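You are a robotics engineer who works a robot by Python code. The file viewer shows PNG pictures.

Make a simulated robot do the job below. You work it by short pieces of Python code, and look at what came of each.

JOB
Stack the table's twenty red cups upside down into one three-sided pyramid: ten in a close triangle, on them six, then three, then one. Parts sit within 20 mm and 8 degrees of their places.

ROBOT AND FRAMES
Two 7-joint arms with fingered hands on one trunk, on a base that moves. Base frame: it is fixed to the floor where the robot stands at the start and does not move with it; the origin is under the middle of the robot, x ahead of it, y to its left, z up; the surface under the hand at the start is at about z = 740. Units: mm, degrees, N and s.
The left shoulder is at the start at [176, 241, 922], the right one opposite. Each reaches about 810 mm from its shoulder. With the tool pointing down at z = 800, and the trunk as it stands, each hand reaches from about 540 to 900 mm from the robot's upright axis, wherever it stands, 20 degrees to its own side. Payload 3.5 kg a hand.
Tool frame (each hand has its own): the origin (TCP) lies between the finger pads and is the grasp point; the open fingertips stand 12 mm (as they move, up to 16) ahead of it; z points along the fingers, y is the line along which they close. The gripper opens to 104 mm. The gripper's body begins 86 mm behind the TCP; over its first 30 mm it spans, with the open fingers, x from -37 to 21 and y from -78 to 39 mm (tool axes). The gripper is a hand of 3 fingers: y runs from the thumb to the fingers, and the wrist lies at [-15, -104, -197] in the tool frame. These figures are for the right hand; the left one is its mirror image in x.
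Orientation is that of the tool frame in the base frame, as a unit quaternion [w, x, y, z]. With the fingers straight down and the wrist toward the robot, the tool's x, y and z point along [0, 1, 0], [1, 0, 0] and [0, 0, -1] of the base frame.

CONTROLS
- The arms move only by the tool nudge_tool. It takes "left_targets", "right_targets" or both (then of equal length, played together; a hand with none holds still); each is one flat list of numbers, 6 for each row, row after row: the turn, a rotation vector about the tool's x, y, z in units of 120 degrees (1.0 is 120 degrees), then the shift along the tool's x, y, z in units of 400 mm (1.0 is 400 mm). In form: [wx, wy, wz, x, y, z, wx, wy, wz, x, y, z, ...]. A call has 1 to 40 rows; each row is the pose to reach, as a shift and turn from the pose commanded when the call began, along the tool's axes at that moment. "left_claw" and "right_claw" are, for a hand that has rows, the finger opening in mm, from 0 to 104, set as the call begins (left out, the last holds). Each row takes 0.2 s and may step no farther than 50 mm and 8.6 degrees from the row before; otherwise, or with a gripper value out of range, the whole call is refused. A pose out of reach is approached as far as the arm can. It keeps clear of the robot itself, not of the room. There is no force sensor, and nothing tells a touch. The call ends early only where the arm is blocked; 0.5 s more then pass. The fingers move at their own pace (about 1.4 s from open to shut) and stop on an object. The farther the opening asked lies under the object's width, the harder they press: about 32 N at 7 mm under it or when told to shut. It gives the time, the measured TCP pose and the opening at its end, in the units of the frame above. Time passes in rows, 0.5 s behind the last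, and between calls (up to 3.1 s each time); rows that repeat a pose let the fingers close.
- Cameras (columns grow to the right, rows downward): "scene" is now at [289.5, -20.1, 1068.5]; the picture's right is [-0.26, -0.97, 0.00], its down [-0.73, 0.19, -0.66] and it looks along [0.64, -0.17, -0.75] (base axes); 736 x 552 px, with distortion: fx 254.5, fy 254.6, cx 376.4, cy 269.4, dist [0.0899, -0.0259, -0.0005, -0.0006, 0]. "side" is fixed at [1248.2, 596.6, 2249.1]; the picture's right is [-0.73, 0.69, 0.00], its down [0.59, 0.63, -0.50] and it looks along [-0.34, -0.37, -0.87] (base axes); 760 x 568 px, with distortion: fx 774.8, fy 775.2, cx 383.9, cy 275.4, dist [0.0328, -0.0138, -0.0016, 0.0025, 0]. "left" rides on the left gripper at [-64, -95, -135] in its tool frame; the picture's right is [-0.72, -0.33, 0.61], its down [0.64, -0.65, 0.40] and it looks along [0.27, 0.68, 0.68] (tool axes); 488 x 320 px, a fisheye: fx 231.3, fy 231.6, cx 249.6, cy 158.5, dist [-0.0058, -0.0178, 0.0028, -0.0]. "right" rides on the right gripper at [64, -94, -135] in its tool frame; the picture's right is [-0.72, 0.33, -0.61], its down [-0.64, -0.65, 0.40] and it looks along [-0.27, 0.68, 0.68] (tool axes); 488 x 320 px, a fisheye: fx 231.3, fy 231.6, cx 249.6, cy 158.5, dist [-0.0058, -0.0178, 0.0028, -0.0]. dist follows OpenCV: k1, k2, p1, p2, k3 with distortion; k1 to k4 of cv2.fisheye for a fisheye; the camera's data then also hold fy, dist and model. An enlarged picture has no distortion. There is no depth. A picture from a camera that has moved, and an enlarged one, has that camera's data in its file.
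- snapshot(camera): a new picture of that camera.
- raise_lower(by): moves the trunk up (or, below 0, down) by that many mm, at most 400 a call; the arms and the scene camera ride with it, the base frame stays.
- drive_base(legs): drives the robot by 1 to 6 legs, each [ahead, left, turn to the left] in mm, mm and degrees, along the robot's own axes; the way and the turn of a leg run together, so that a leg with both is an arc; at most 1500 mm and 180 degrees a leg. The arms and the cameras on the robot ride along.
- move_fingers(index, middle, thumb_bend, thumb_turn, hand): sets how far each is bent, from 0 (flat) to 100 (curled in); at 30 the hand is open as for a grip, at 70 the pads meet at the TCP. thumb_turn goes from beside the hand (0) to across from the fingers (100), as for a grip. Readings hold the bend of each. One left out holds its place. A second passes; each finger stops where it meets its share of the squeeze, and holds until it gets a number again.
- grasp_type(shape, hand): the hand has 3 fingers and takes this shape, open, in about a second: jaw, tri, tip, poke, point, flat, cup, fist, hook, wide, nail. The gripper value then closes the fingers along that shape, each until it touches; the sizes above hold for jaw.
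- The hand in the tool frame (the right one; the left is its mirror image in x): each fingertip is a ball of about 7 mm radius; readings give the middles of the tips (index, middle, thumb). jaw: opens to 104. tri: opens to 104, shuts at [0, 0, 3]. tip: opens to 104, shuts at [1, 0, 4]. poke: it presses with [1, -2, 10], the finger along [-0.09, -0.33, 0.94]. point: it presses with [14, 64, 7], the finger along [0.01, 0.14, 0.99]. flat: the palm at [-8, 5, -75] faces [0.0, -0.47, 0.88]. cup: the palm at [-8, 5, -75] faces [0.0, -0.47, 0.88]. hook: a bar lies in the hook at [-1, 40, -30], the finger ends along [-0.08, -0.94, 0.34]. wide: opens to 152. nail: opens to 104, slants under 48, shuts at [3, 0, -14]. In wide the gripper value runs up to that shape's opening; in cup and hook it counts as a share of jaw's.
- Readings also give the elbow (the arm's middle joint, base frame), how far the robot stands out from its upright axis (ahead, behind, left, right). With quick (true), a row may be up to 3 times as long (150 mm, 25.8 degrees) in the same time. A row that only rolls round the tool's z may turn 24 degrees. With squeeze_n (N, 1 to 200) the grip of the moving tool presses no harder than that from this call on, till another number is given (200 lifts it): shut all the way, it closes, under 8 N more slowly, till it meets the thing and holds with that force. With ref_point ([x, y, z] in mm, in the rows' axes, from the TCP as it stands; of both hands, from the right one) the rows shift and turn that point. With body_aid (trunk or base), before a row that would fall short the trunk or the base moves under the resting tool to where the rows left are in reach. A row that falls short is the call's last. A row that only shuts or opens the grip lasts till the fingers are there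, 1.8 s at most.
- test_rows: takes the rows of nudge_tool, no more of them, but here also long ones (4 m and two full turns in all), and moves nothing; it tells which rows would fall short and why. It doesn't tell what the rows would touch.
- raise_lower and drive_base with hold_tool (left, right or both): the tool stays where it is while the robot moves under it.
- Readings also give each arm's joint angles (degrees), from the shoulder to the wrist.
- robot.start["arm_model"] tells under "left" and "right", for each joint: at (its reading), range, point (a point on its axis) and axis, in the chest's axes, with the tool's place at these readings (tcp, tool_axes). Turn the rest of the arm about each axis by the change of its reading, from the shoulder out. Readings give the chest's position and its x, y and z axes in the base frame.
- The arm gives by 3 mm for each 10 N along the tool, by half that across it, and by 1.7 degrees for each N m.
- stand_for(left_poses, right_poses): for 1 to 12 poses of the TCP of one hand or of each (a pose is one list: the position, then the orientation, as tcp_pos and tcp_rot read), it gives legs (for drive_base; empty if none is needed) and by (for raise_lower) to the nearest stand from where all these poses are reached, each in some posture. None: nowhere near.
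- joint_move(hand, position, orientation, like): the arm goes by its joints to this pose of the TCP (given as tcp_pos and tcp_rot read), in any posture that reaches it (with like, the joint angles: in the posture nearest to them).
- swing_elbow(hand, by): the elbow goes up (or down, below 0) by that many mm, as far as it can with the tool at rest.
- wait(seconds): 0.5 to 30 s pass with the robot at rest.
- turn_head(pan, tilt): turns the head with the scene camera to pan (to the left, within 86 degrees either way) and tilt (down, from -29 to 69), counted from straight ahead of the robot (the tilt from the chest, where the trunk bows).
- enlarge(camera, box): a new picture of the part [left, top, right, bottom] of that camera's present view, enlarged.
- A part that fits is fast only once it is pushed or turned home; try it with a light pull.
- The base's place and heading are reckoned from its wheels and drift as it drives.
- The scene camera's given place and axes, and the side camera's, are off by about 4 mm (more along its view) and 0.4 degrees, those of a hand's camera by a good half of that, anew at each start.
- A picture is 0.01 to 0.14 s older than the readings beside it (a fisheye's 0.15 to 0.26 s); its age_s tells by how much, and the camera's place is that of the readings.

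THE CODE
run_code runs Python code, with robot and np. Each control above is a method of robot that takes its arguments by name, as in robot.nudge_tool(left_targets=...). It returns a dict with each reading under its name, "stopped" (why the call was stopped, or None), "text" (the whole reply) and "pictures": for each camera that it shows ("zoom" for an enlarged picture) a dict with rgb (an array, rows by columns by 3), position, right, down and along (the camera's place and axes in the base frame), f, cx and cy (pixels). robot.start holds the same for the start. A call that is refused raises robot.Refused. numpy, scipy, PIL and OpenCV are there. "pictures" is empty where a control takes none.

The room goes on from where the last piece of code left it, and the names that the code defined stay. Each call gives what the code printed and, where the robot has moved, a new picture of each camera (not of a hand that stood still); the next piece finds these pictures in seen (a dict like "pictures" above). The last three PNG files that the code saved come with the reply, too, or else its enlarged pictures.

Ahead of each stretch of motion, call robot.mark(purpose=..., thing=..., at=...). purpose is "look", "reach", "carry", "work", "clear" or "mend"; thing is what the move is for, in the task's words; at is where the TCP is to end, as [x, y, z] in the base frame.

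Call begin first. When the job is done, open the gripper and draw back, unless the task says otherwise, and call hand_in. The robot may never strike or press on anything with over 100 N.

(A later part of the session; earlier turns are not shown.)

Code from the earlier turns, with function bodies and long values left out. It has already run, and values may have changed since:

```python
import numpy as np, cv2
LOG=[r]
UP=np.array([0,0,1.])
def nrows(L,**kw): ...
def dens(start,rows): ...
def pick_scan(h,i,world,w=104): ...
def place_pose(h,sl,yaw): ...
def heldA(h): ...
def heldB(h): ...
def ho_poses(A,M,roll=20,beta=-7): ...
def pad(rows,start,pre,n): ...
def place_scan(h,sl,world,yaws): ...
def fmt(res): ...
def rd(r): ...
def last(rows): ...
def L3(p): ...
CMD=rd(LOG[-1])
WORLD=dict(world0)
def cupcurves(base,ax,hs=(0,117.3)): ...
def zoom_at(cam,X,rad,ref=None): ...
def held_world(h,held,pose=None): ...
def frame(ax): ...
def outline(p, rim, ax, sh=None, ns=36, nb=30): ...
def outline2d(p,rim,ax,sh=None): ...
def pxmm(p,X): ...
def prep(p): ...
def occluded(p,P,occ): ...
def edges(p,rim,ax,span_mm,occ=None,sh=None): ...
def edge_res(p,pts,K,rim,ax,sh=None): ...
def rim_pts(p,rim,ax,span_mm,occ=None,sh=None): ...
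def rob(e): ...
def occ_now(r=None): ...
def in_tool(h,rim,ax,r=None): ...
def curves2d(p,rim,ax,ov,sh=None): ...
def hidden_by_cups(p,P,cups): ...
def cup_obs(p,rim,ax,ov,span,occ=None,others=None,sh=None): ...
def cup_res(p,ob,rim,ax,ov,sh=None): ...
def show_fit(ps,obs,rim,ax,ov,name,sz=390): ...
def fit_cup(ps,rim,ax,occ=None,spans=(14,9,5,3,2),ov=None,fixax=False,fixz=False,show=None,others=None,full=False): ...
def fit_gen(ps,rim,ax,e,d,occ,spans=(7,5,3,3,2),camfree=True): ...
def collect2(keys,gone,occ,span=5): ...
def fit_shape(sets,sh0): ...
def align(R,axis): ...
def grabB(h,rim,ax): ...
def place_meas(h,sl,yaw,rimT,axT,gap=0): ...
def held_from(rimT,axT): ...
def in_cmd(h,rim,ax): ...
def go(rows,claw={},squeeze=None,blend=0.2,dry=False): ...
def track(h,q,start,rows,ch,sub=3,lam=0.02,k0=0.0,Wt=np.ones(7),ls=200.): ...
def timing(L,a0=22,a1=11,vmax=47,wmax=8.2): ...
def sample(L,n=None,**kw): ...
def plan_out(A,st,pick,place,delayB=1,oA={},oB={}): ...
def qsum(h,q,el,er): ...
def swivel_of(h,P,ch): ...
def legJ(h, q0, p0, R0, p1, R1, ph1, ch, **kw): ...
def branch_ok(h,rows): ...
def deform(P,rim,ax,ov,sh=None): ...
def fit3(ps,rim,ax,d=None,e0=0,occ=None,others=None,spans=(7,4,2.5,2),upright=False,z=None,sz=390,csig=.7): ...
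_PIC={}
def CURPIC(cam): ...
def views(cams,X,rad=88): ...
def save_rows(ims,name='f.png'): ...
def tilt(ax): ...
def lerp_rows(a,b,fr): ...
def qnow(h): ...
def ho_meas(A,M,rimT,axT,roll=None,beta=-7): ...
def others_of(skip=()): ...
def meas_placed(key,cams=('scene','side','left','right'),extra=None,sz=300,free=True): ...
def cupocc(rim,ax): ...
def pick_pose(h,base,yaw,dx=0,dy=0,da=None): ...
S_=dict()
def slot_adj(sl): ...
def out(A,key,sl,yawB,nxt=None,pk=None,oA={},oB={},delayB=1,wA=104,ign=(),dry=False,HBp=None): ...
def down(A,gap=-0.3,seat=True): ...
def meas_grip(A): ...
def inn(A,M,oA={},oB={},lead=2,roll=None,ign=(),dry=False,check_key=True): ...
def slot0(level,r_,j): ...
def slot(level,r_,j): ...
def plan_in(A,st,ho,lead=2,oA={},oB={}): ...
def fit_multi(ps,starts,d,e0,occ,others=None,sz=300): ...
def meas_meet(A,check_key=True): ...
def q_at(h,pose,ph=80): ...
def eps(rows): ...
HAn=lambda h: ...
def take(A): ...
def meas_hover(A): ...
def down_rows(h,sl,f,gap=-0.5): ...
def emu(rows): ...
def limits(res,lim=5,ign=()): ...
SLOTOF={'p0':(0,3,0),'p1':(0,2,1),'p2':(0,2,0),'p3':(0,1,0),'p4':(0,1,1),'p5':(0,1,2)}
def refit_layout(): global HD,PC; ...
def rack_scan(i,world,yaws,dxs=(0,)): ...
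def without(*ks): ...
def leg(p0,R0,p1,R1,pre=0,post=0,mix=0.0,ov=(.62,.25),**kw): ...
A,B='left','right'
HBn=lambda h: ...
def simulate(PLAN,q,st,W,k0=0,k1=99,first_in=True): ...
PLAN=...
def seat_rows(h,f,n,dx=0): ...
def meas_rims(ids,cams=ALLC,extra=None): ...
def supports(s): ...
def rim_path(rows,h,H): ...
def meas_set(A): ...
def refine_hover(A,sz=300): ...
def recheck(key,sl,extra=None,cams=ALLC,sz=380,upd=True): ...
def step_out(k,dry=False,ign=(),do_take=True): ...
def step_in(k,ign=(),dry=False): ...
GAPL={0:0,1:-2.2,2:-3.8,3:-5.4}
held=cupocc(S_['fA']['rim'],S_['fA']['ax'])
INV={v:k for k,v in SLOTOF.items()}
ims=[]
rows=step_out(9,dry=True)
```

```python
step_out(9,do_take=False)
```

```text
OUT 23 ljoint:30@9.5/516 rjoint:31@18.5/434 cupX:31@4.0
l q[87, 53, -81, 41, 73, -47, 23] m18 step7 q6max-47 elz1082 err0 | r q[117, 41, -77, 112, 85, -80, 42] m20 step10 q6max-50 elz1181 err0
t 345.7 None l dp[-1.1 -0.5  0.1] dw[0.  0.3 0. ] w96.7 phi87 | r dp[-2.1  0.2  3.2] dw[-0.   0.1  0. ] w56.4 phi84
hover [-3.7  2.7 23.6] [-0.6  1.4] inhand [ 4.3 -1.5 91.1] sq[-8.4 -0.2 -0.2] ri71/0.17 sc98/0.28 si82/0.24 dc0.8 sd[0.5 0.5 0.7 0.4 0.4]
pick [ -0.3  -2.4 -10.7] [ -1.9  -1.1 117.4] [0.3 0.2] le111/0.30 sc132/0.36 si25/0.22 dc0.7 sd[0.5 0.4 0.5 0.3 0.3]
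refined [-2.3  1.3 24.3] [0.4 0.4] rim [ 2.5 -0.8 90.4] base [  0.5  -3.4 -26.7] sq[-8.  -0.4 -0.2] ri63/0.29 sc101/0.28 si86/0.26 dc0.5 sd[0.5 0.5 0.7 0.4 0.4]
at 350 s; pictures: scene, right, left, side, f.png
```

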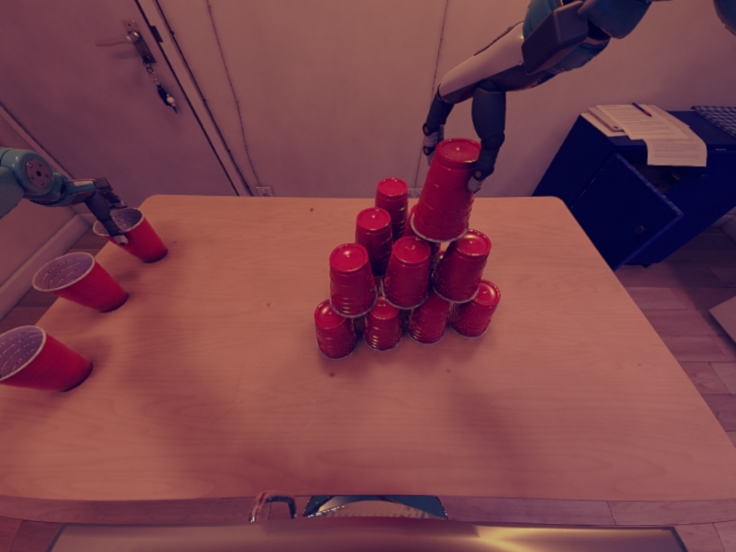

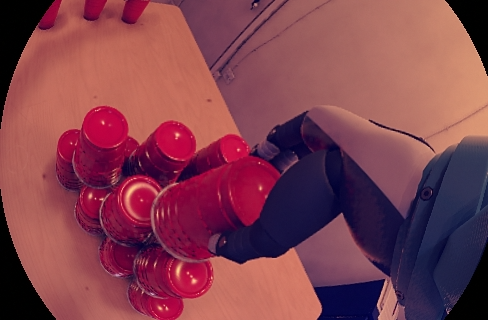

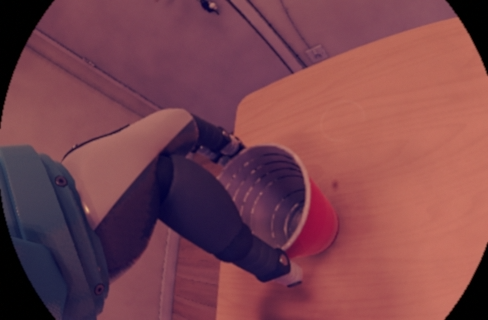

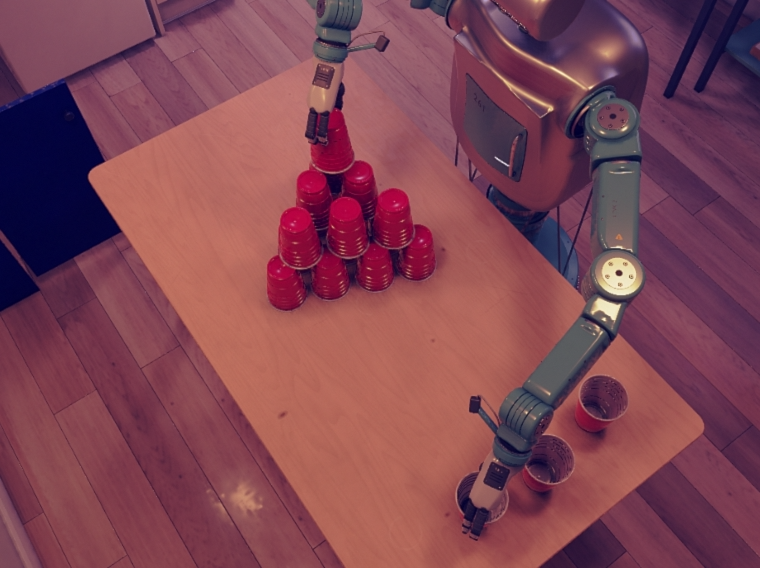

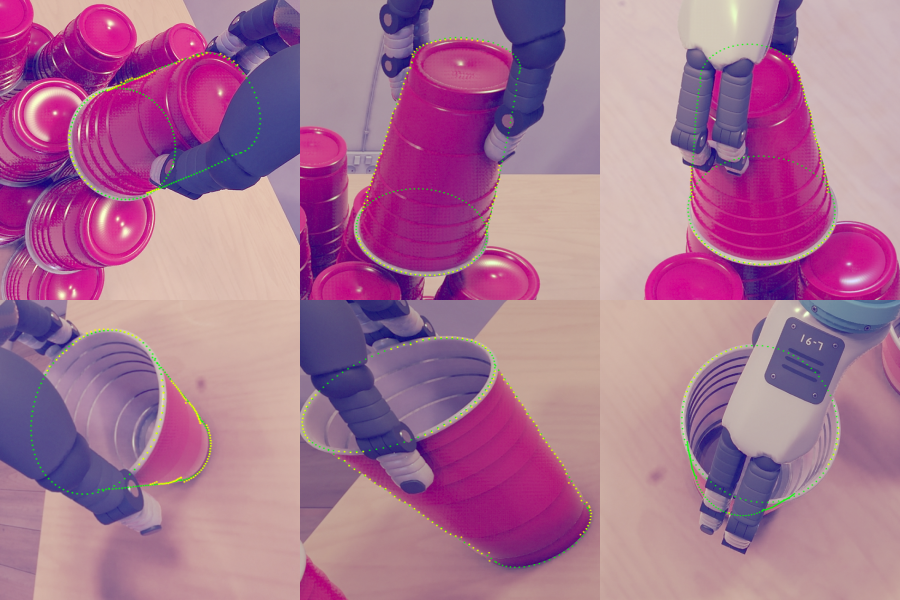

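```python
_PIC.clear(); meas_hover(A); refine_hover(A)
down(A,gap=GAPL[2])
f=meas_set(A)
rows=step_in(9,dry=True)
```

```text
hover [-2.2  0.8 24.3] [0.5 0.2] inhand [ 2.  -0.9 90.4] sq[-8.  -0.3 -0.5] ri67/0.34 sc99/0.25 si86/0.23 dc0.5 sd[0.5 0.5 0.7 0.4 0.4]
pick [ -0.2  -2.3 -10.7] [ -1.8  -1.  117.4] [0.3 0.2] le108/0.29 sc131/0.35 si25/0.16 dc0.7 sd[0.5 0.4 0.6 0.3 0.3]
refined [-2.1  1.  24.1] [0.6 0.3] rim [ 2.1 -0.7 90.6] base [  0.4  -3.6 -26.5] sq[-8.1 -0.2 -0.3] ri61/0.22 sc98/0.26 si85/0.18 dc0.6 sd[0.5 0.5 0.7 0.4 0.4]
t 357.2 None l dp[-1.1 -0.1 -0.1] dw[0.  0.2 0. ] w87.9 phi90 | r dp[0.  1.2 2.2] dw[ 0.3 -0.1  0.1] w57.0 phi85
grip [ 0.2 -1.4 -9.9] [0.1 0.5] [[-4.9, 54.9, 4.2], [10.8, 43.5, 4.6], [0.5, -56.4, 1.6]] sq[-0.5 -0.1  0.1] le99/0.26 sc135/0.27 si24/0.20 dc0.8 sd[0.7 0.6 0.8 0.3 0.4]
set [ 1.2  0.  -1.5] [ 0.5 -0.8] inhand [ 1.6  0.4 89.9] sq[-8.7 -0.5 -0.3] ri67/0.25 sc94/0.26 si85/0.25 dc0.5 sd[0.5 0.5 0.7 0.4 0.4]
IN 21 ljoint:27@12.5/517 rjoint:30@0.5/366 cupX:30@18.0
l q[96, 63, -58, 96, 126, -73, 115] m14 step9 q6max-47 elz1081 err0 | r q[111, 23, -77, 95, 101, -50, 153] m19 step10 q6max-50 elz1176 err0
at 357 s; pictures: scene, right, left, side, f.png, g.png
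```

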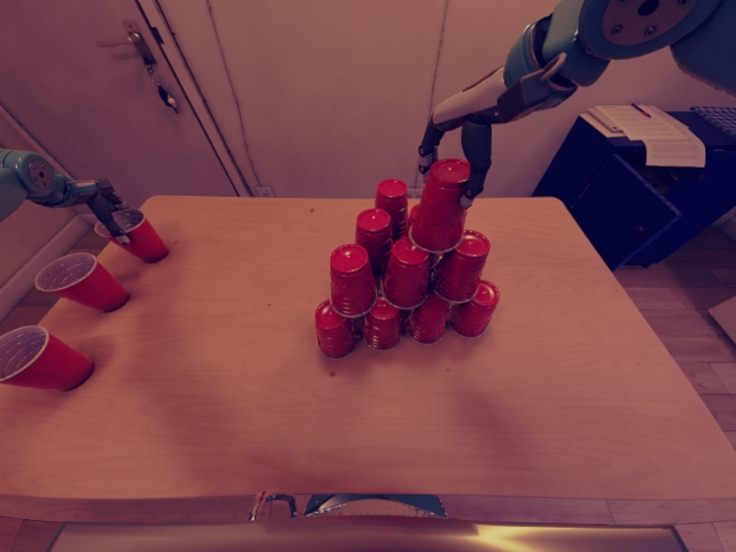

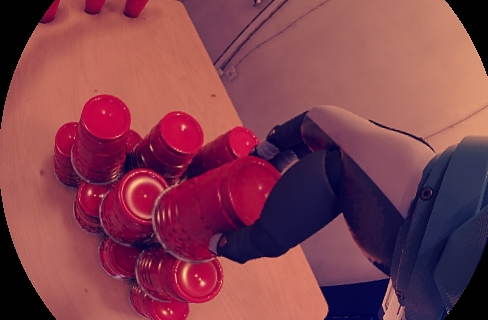

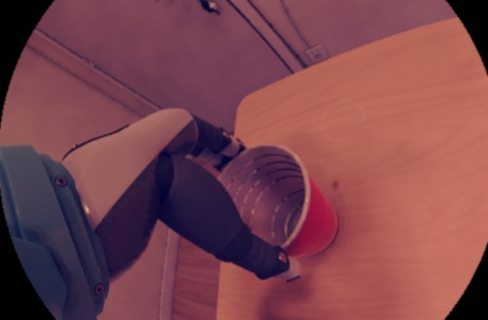

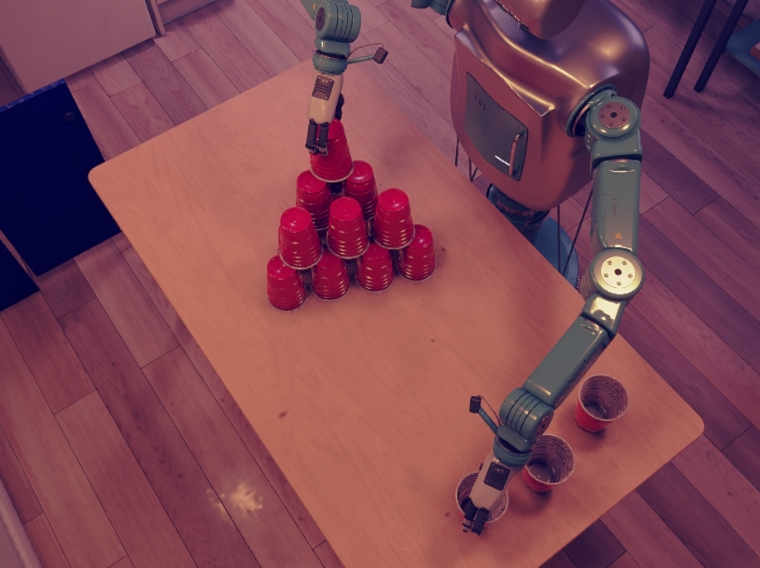

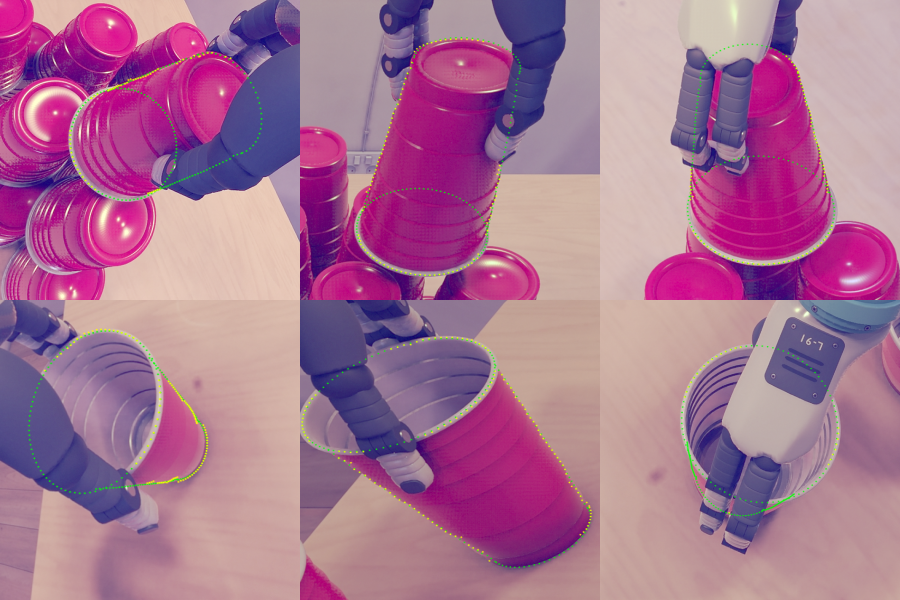

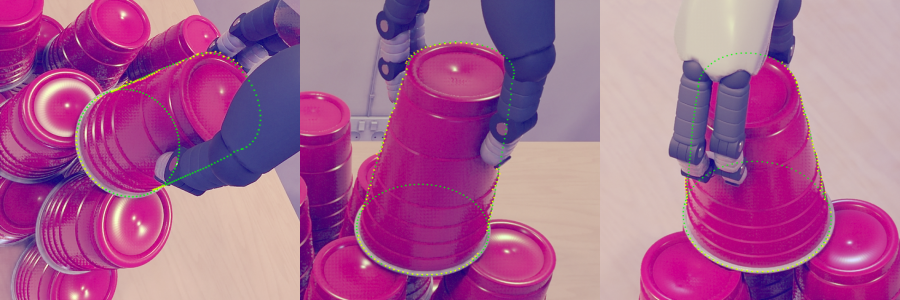

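```python
S_['HA']=(S_['HA'][0]+[0,0,-1.5],S_['HA'][1])
step_in(9)
```

```text
IN 21 ljoint:27@12.5/517 rjoint:30@0.5/366 cupX:30@18.0
l q[96, 63, -58, 97, 126, -73, 116] m14 step9 q6max-47 elz1081 err0 | r q[111, 23, -77, 95, 101, -50, 153] m19 step10 q6max-50 elz1176 err0
t 362.6 None l dp[-0.1  0.4  0.2] dw[0.1 0.  0.3] w90.9 phi70 | r dp[0.1 1.8 1.2] dw[ 0.  -0.3 -0.3] w81.0 phi85
meet [ -1.   -1.6 -10.5] [-2.6 -1.3] Bcorr [-3.2  2.8 -1.1] sq[-7.7 -0.7  0.2] ri65/0.40 le104/0.34 sc128/0.69 si124/0.39 dc1.7 sd[0.4 0.5 0.4 0.3 0.3]
recheck p16 [ 1.3  0.7 -1.7] ri47/0.38 le0/0.00 sc111/0.50 si71/0.46 dc0.4 sd[0.5 0.5 0.6] | free [ 0.3  0.  -1.9] [-1.  -0.7]
at 363 s; pictures: scene, right, left, side, g.png
```

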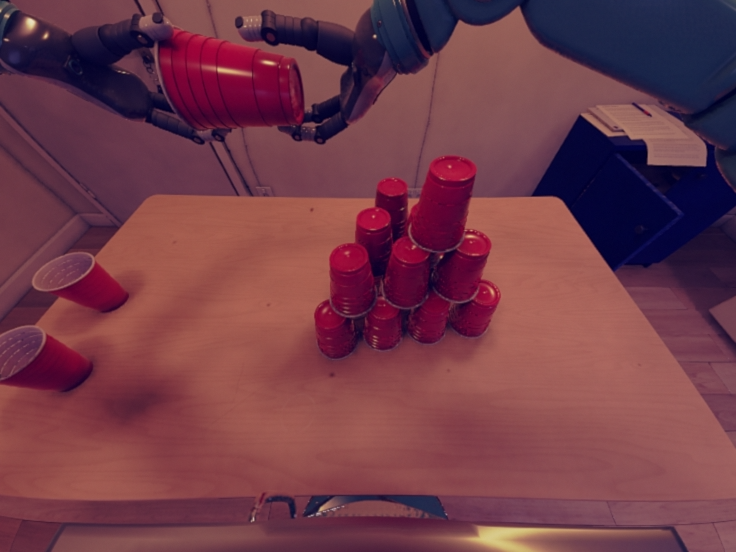

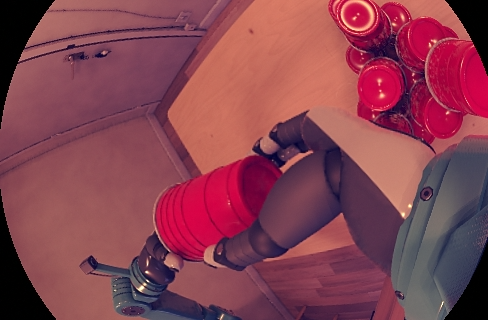

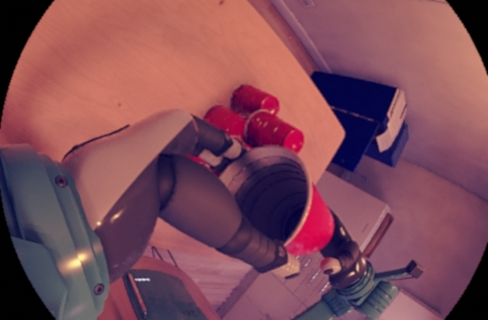

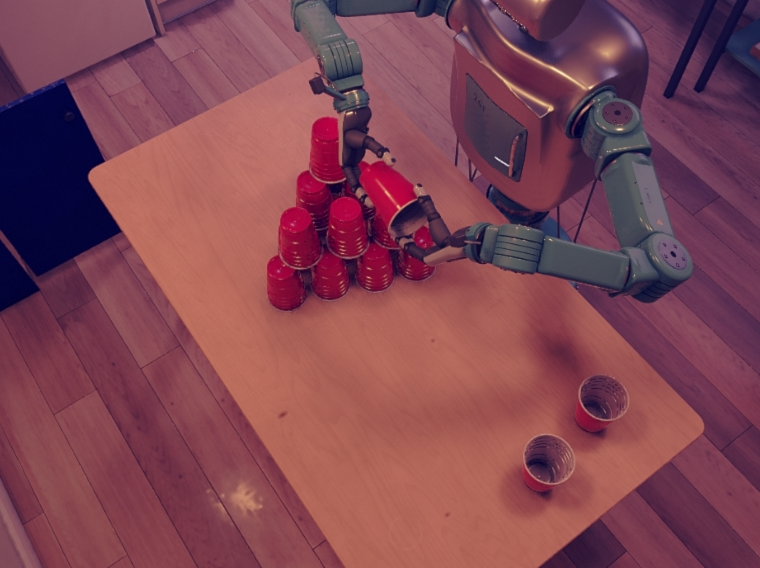

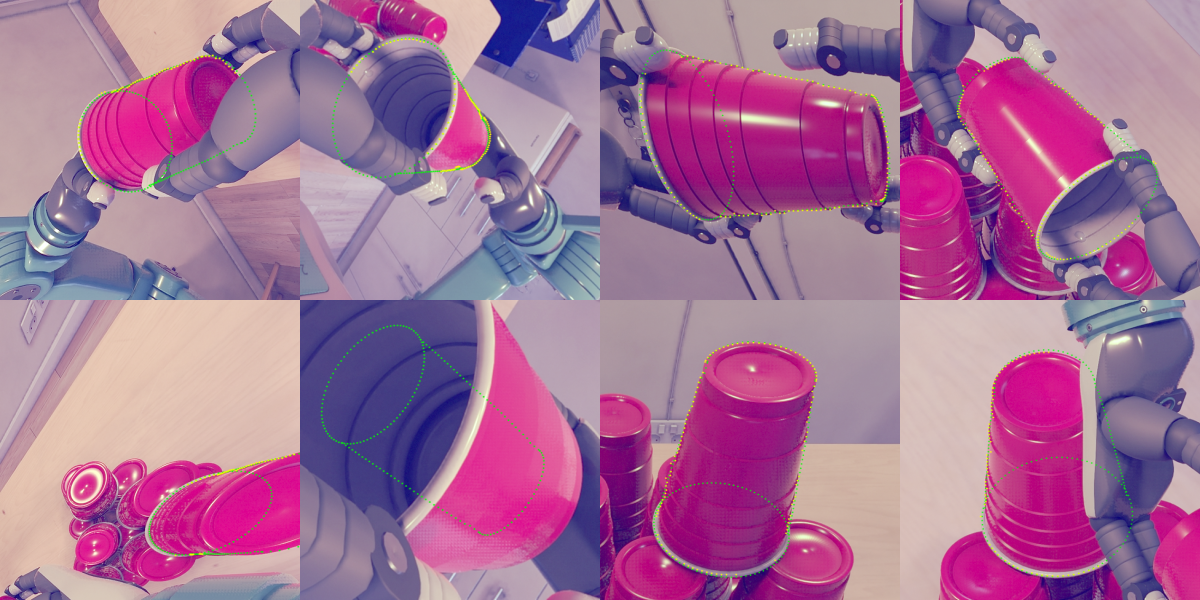

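```python
print(len(LOG),LOG[-1]['t'],LOG[-1]['left_width'],LOG[-1]['right_width'],S_['key'],S_['nxt'],list(WORLD))
print({h:CMD[h][0] for h in CMD})
r=robot.snapshot(camera='scene'); print(r['text'][:600])
_PIC.clear(); meas_meet(A,False)
```

```text
86 362.6 90.9 81.0 p16 19 [17, 18, 'p0', 'p1', 'p2', 'p3', 'p4', 'p5', 'p6', 'p7', 'p8', 'p9', 'p10', 'p11', 'p12', 'p13', 'p14', 'p15', 'p16']
{'left': array([ 711.5,   71.9, 1168.3]), 'right': array([ 702.3,   -8.2, 1171.1])}
taken
meet [ -1.   -1.6 -10.6] [-2.7 -1.2] Bcorr [-3.3  2.7 -1. ] sq[-7.7 -0.8  0.2] ri65/0.39 le100/0.31 sc128/0.69 si121/0.41 dc1.7 sd[0.4 0.5 0.4 0.3 0.3]
at 363 s; pictures: g.png
```

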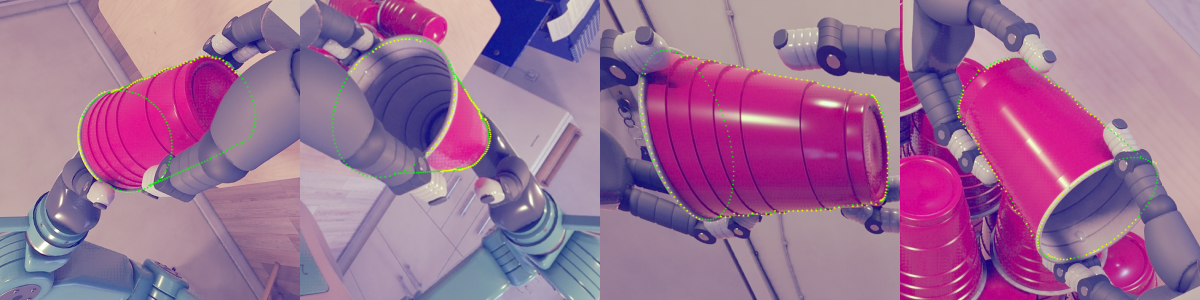

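```python
take(A)
rows=step_out(10,dry=True)
print(rim_path(rows,B,S_['HB'])[-12:]); s_=slot_adj(slot(2,1,0)+PLAN[10]['off']); print(s_-slot(2,1,0),np.linalg.norm(WORLD['p16'][0][:2]-s_[:2]))
```

```text
t 364.1 None l dp[-0.1  0.4  0.1] dw[-0.   0.2  0.2] w91.4 phi70 | r dp[-0.7 -0.2  2.1] dw[-0.2 -0.2  0.1] w59.5 phi85
took base [ -2.1  -1.1 -26. ] [-0.2  0.3] [[5.7, 36.3, 3.6], [-11.6, 36.0, 4.0], [-0.5, -37.6, 3.1]] sq[-8.7 -0.9  0.6] ri68/0.43 le92/0.31 sc108/0.44 si114/0.36 dc1.2 sd[0.4 0.4 0.4 0.3 0.3]
OUT 23 ljoint:27@11.0/478 rjoint:25@0.5/423 rhand:25@23.0/p16 cupX:33@4.0 rcup:11@21.0/p16
l q[80, 86, -84, 84, 72, -41, 29] m19 step9 q6max-41 elz1114 err0 | r q[119, 24, -84, 90, 83, -75, 41] m14 step11 q6max-46 elz1178 err0
[[ 681.  -39. 1116. 1085.]
 [ 684.  -56. 1111. 1084.]
 [ 689.  -73. 1108. 1085.]
 [ 694.  -90. 1104. 1086.]
 [ 701. -106. 1102. 1087.]
 [ 709. -123. 1099. 1089.]
 [ 718. -140. 1096. 1091.]
 [ 728. -156. 1090. 1090.]
 [ 731. -165. 1055. 1055.]
 [ 730. -165. 1027. 1027.]
 [ 730. -165. 1008. 1008.]
 [ 730. -165.  999.  999.]]
[0.5 0.5 0. ] 97.832525156777
at 364 s; pictures: scene, right, side, 1398_zoom.png, 1400_zoom.png, 1402_zoom.png
```

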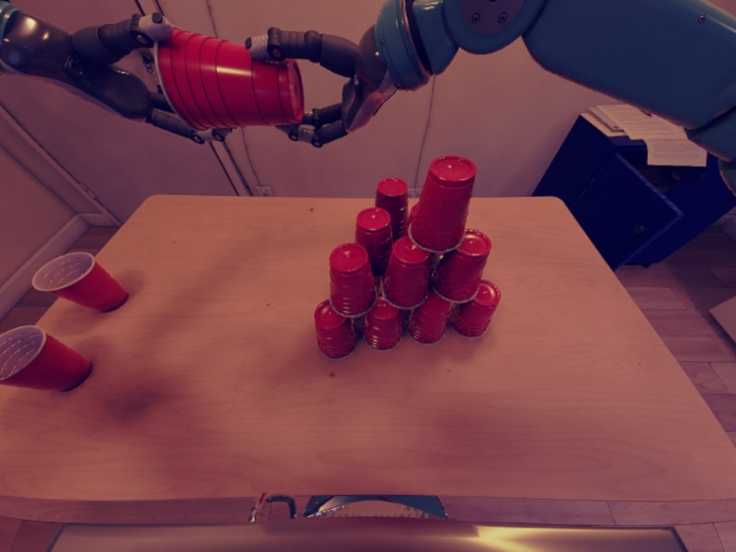

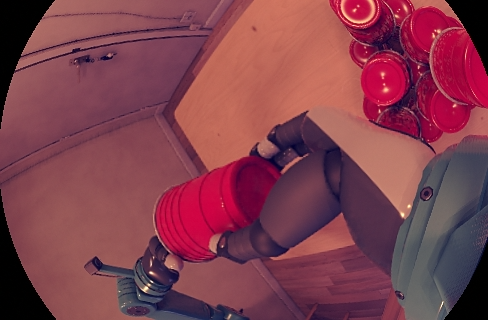

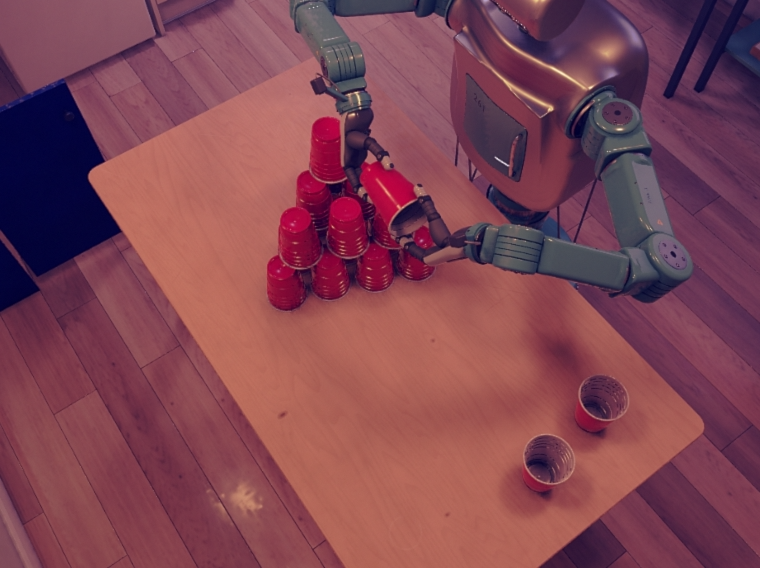

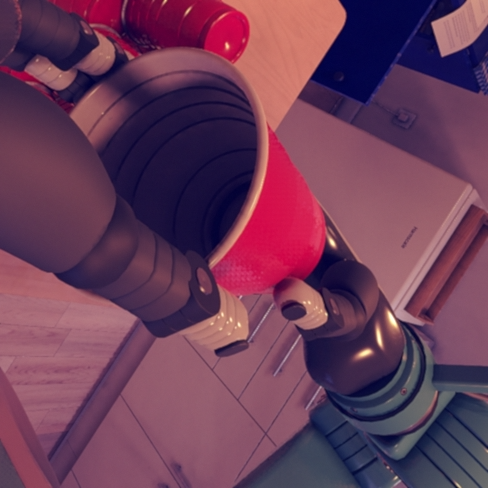

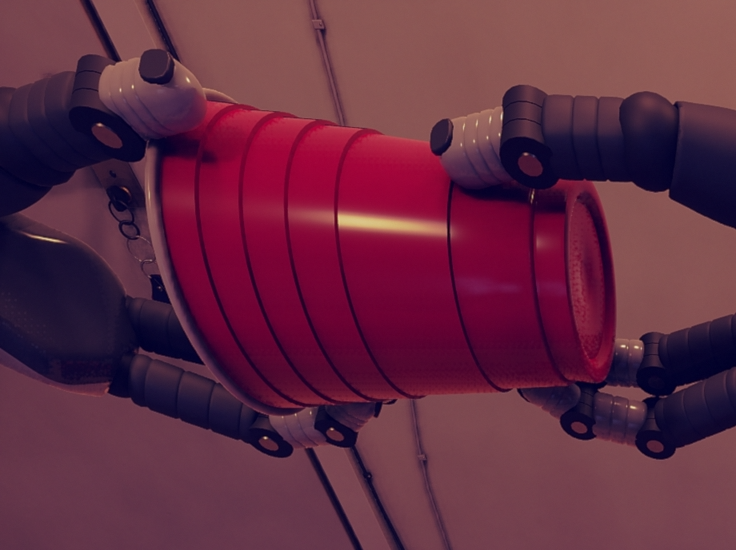

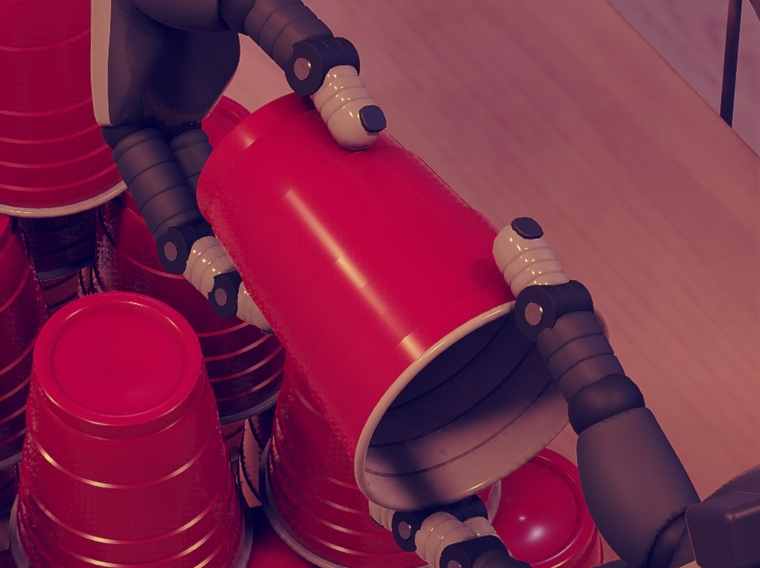

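```python
PLAN[10]['off']=(1.0,1.2,0)
step_out(10,do_take=False)
```

```text
OUT 23 ljoint:27@11.0/478 rjoint:25@0.5/423 rhand:26@23.0/p16 cupX:33@4.0 rcup:12@21.0/p16
l q[80, 86, -84, 84, 72, -41, 29] m19 step9 q6max-41 elz1114 err0 | r q[119, 24, -84, 90, 83, -75, 41] m14 step11 q6max-46 elz1178 err0
t 370.6 None l dp[-1.4  0.3 -0. ] dw[ 0.2 -0.1  0.1] w101.4 phi100 | r dp[ 1.1  1.8 -1.7] dw[0.  0.  0.2] w58.8 phi92
hover [ 1.5  2.2 21.8] [0.3 0.1] inhand [-1.1  1.3 92.7] sq[-6.  -0.3 -0.1] ri73/0.29 sc99/0.33 si85/0.28 dc0.5 sd[0.5 0.5 0.7 0.5 0.5]
pick [ -1.   -0.8 -10.8] [ -0.3  -1.  117.4] [0.3 0.2] le112/0.30 sc115/0.31 si53/0.34 dc1.0 sd[0.5 0.4 0.6 0.3 0.3]
refined [ 1.7  2.1 21.6] [0.5 0. ] rim [-1.3  1.4 92.9] base [ -0.6  -0.1 -24.3] sq[-6.5  0.1  0.1] ri69/0.22 sc95/0.25 si84/0.24 dc0.6 sd[0.5 0.5 0.7 0.4 0.4]
at 371 s; pictures: scene, right, left, side, f.png
```

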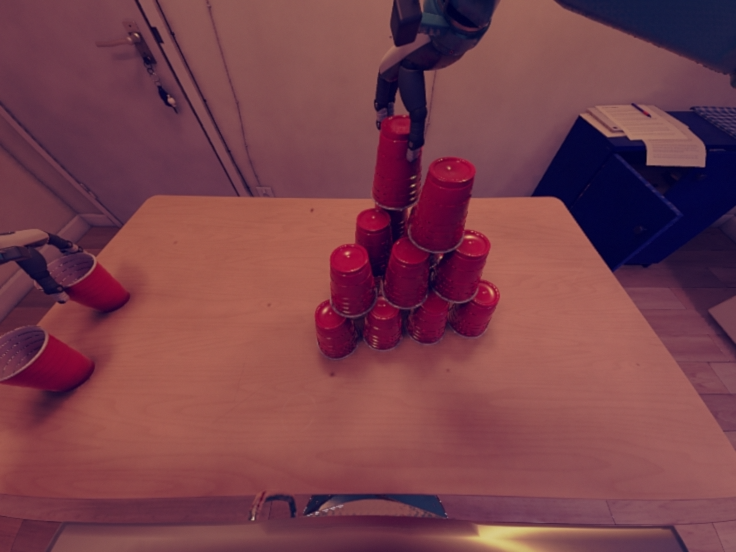

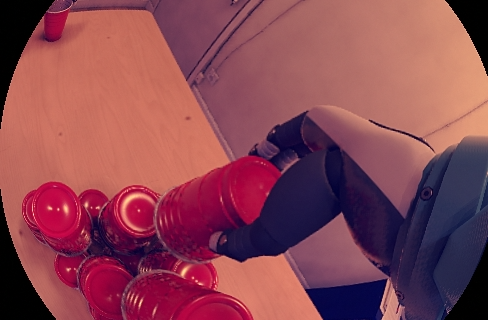

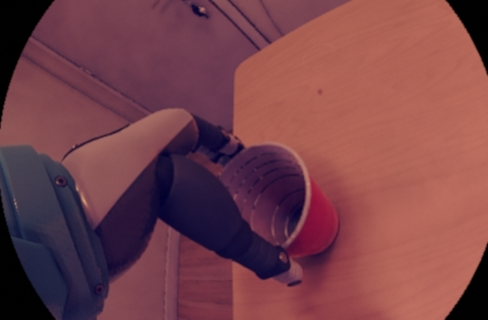

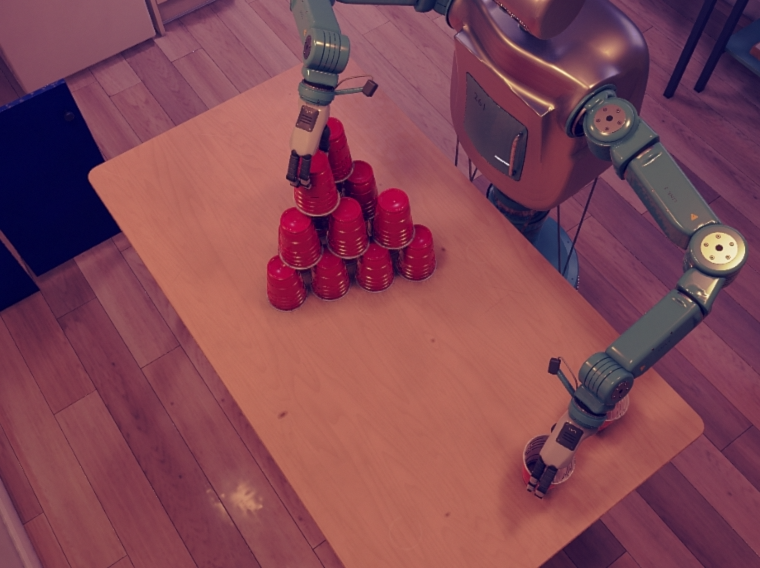

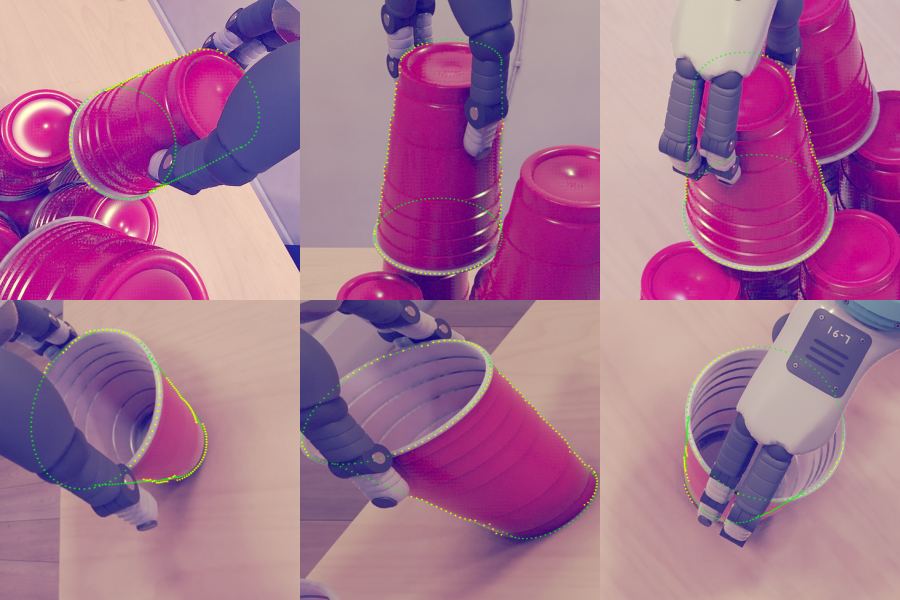

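```python
def soften(k=.35):
    d=S_['fB']['rim']-S_['sl']; S_['sl']=S_['sl']+np.r_[k*d[:2],0]
soften()
down(A,gap=GAPL[2])
f=meas_set(A)
rows=step_in(10,dry=True)
```

```text
t 372.2 None l dp[-0.2  0.8 -0.6] dw[ 0.1 -0.   0.3] w90.5 phi100 | r dp[0.1 0.7 0.7] dw[0.1 0.  0.2] w56.5 phi91
grip [ -0.6  -1.7 -10.2] [0.1 0.6] [[-5.9, 52.6, 3.6], [10.9, 43.8, 4.9], [1.0, -58.4, 1.9]] sq[ 0.1 -1.2  0.2] le107/0.29 sc114/0.39 si56/0.23 dc0.6 sd[0.5 0.5 0.7 0.3 0.3]
set [-0.  -0.5 -1.1] [ 0.3 -0.5] inhand [-1.8  1.2 91.9] sq[-7.1  0.1  0.1] ri69/0.19 sc86/0.36 si86/0.24 dc0.6 sd[0.5 0.5 0.7 0.4 0.4]
IN 20 ljoint:27@8.5/473 rjoint:31@20.0/435 rhand:13@1.0/p16 cupX:27@17.0
l q[93, 62, -53, 97, 124, -74, 117] m13 step12 q6max-41 elz1113 err0 | r q[111, 23, -77, 95, 101, -50, 153] m19 step11 q6max-50 elz1177 err0
at 372 s; pictures: scene, right, left, side, g.png
```

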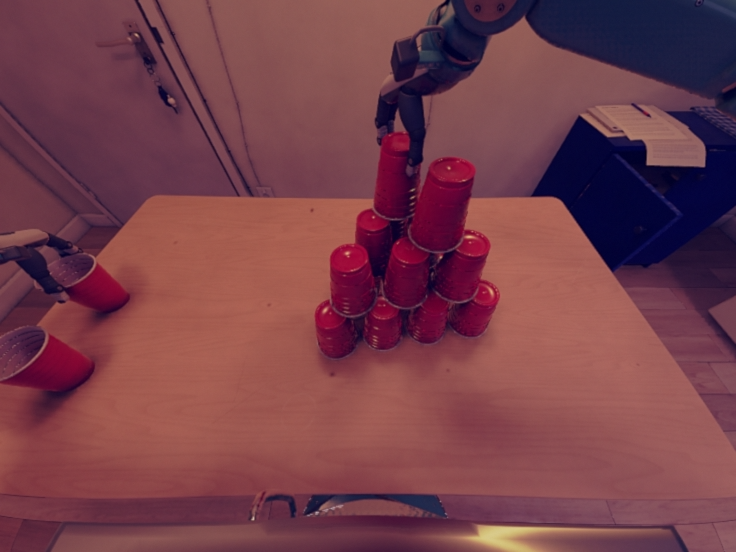

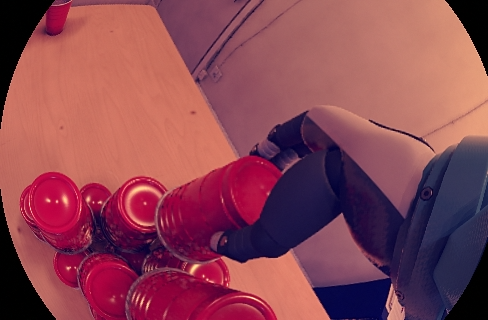

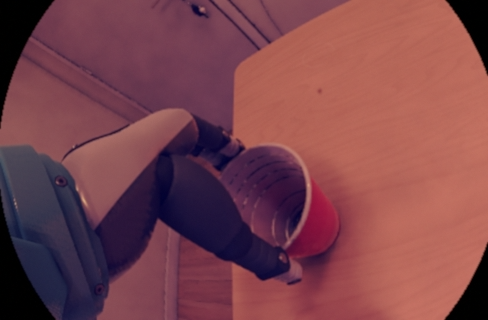

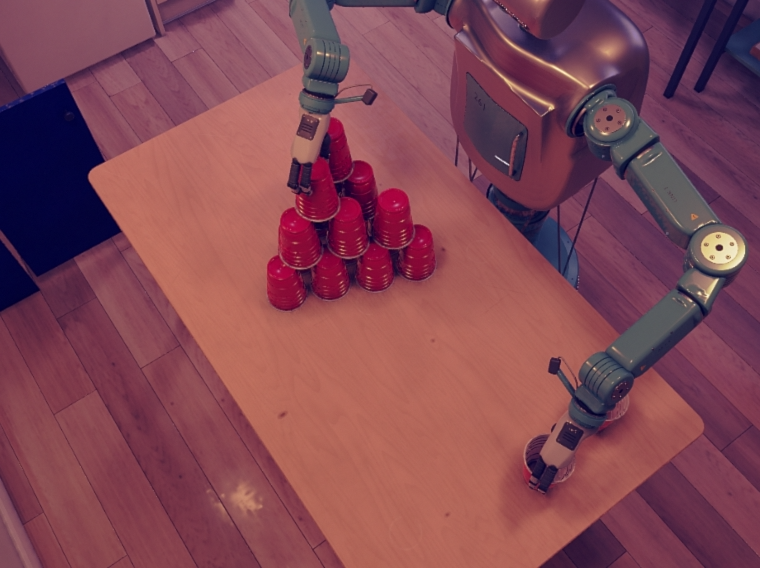

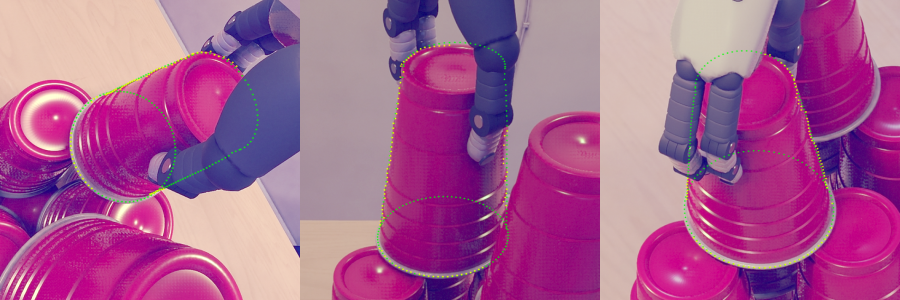

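```python
def settle_grip(A):
    r=robot.wait(seconds=0.5); LOG.append(r); print(r['t'],r['left_width'],r['left_fingertips'])
    b=S_['fA']['rim']-[0,0,117.2]
    g=S_['fA']=fit3(views((A,'scene','side'),b+[0,0,65]),S_['fA']['rim'],UP,CMD[A][1][:,1],-3,occ_now(),others_of(),spans=(5,3,2),sz=300)
    t=in_cmd(A,g['rim'],g['ax']); print('grip',t[0],t[1][:2]*57.3,g['info'])
    S_['HA']=(t[0]+[0,0,-1.0],np.array([0,0,-1.])); return r,t
r,t=settle_grip(A)
assert r['left_fingertips'][2][1]>-57.5 and abs(t[0][0])<3 and t[0][2]<-8.5
step_in(10)
```

```text
372.7 88.0 [[-5.4, 49.6, 4.0], [11.0, 43.0, 3.3], [-0.1, -56.1, 3.4]]
grip [ -0.7  -0.9 -10. ] [0. 1.] sq[-2.2 -0.7  0.3] le103/0.41 sc114/0.36 si57/0.24 dc0.6 sd[0.5 0.5 0.7 0.3 0.4]
IN 20 ljoint:27@8.5/473 rjoint:32@20.0/435 rhand:13@1.0/p16 cupX:27@17.0
l q[93, 62, -53, 97, 124, -74, 117] m12 step12 q6max-41 elz1113 err0 | r q[110, 23, -77, 95, 101, -50, 152] m20 step11 q6max-50 elz1175 err0
t 378.2 None l dp[ 2.6 -1.9  0.1] dw[-0.1  0.  -0. ] w86.1 phi68 | r dp[-1.1  0.8 -0.1] dw[ 0.1 -0.1 -0.1] w78.0 phi85
meet [ -3.3  -1.  -11. ] [ 1.1 -0.5] Bcorr [ 5.2  0.9 -0.4] sq[-9.  -0.3  0.3] ri66/0.38 le94/0.37 sc102/0.51 si126/0.44 dc1.1 sd[0.5 0.5 0.4 0.3 0.3]
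recheck p17 [-0.  -0.  -1.2] ri114/0.26 le28/0.24 sc115/0.50 si129/0.37 dc0.6 sd[0.3 0.2 0.4] | free [-0.1  0.  -1. ] [-0.1 -0. ]
at 378 s; pictures: scene, right, left, side, g.png
```

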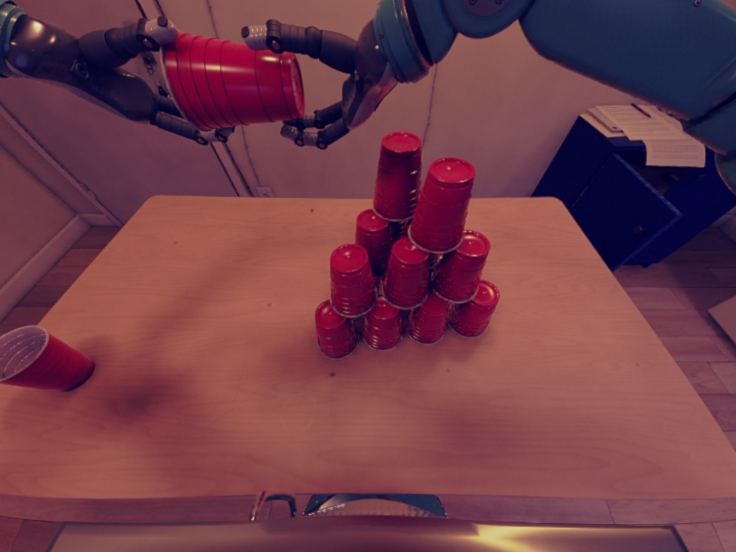

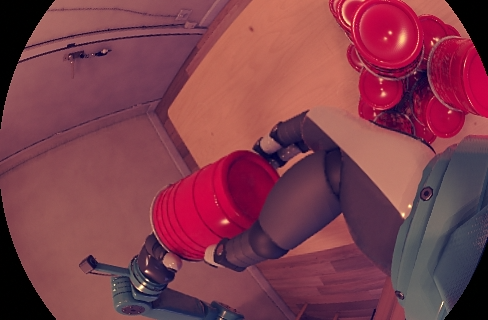

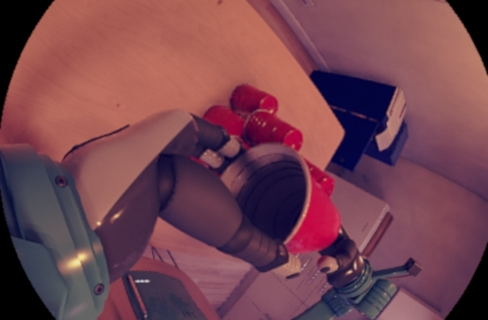

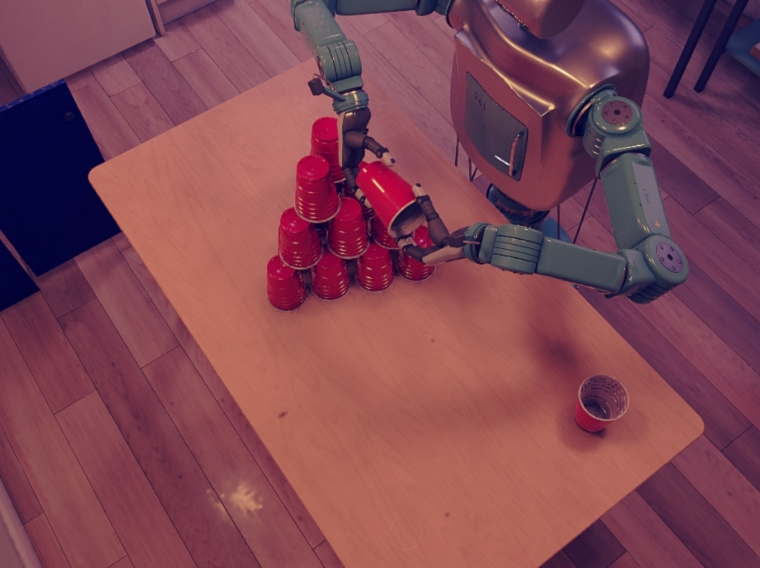

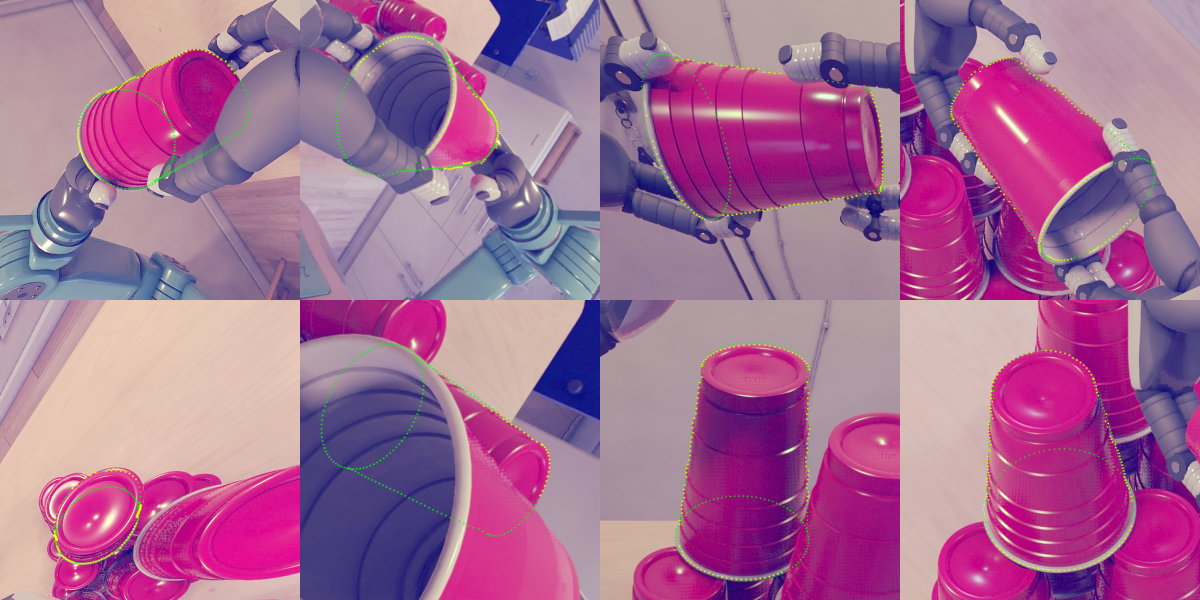

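```python
take(A)
rows=step_out(11,dry=True)
print(rim_path(rows,B,S_['HB'])[-12:]); s_=slot_adj(slot(2,0,1)+PLAN[11]['off']); print(s_-slot(2,0,1),[np.linalg.norm(WORLD[k][0][:2]-s_[:2]) for k in('p16','p17')])
```

```text
t 379.7 None l dp[ 2.1 -1.5  0.1] dw[-0.  -0.1  0.1] w83.5 phi68 | r dp[-1.   1.1 -0. ] dw[0.1 0.1 0.1] w57.1 phi84
took base [ -1.1  -1.6 -25.2] [-0.4  0.5] [[5.7, 34.7, 4.0], [-10.7, 34.9, 3.6], [0.1, -38.2, 2.5]] sq[-10.1  -0.4   0.5] ri69/0.38 le89/0.42 sc105/0.39 si114/0.34 dc1.2 sd[0.4 0.4 0.4 0.3 0.3]
OUT 23 ljoint:21@10.5/429 rjoint:32@2.5/445 rhand:41@23.0/p17 cupX:33@4.0 rcup:14@21.0/p17
l q[87, 116, -99, 110, 87, -30, 2] m20 step9 q6max-30 elz1128 err0 | r q[117, 26, -78, 106, 86, -76, 42] m23 step10 q6max-50 elz1181 err0
[[ 640.  -20. 1118. 1087.]
 [ 638.  -34. 1114. 1087.]
 [ 637.  -48. 1110. 1087.]
 [ 637.  -61. 1106. 1088.]
 [ 639.  -74. 1103. 1089.]
 [ 641.  -87. 1100. 1090.]
 [ 644.  -98. 1097. 1092.]
 [ 646. -110. 1092. 1091.]
 [ 643. -117. 1059. 1059.]
 [ 642. -117. 1029. 1029.]
 [ 642. -117. 1009. 1009.]
 [ 642. -117.  999.  999.]]
[-0.7  2.4  0. ] [np.float64(100.54725442425121), np.float64(100.71062304265175)]
at 380 s; pictures: scene, right, side, 1460_zoom.png, 1462_zoom.png, 1464_zoom.png
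```

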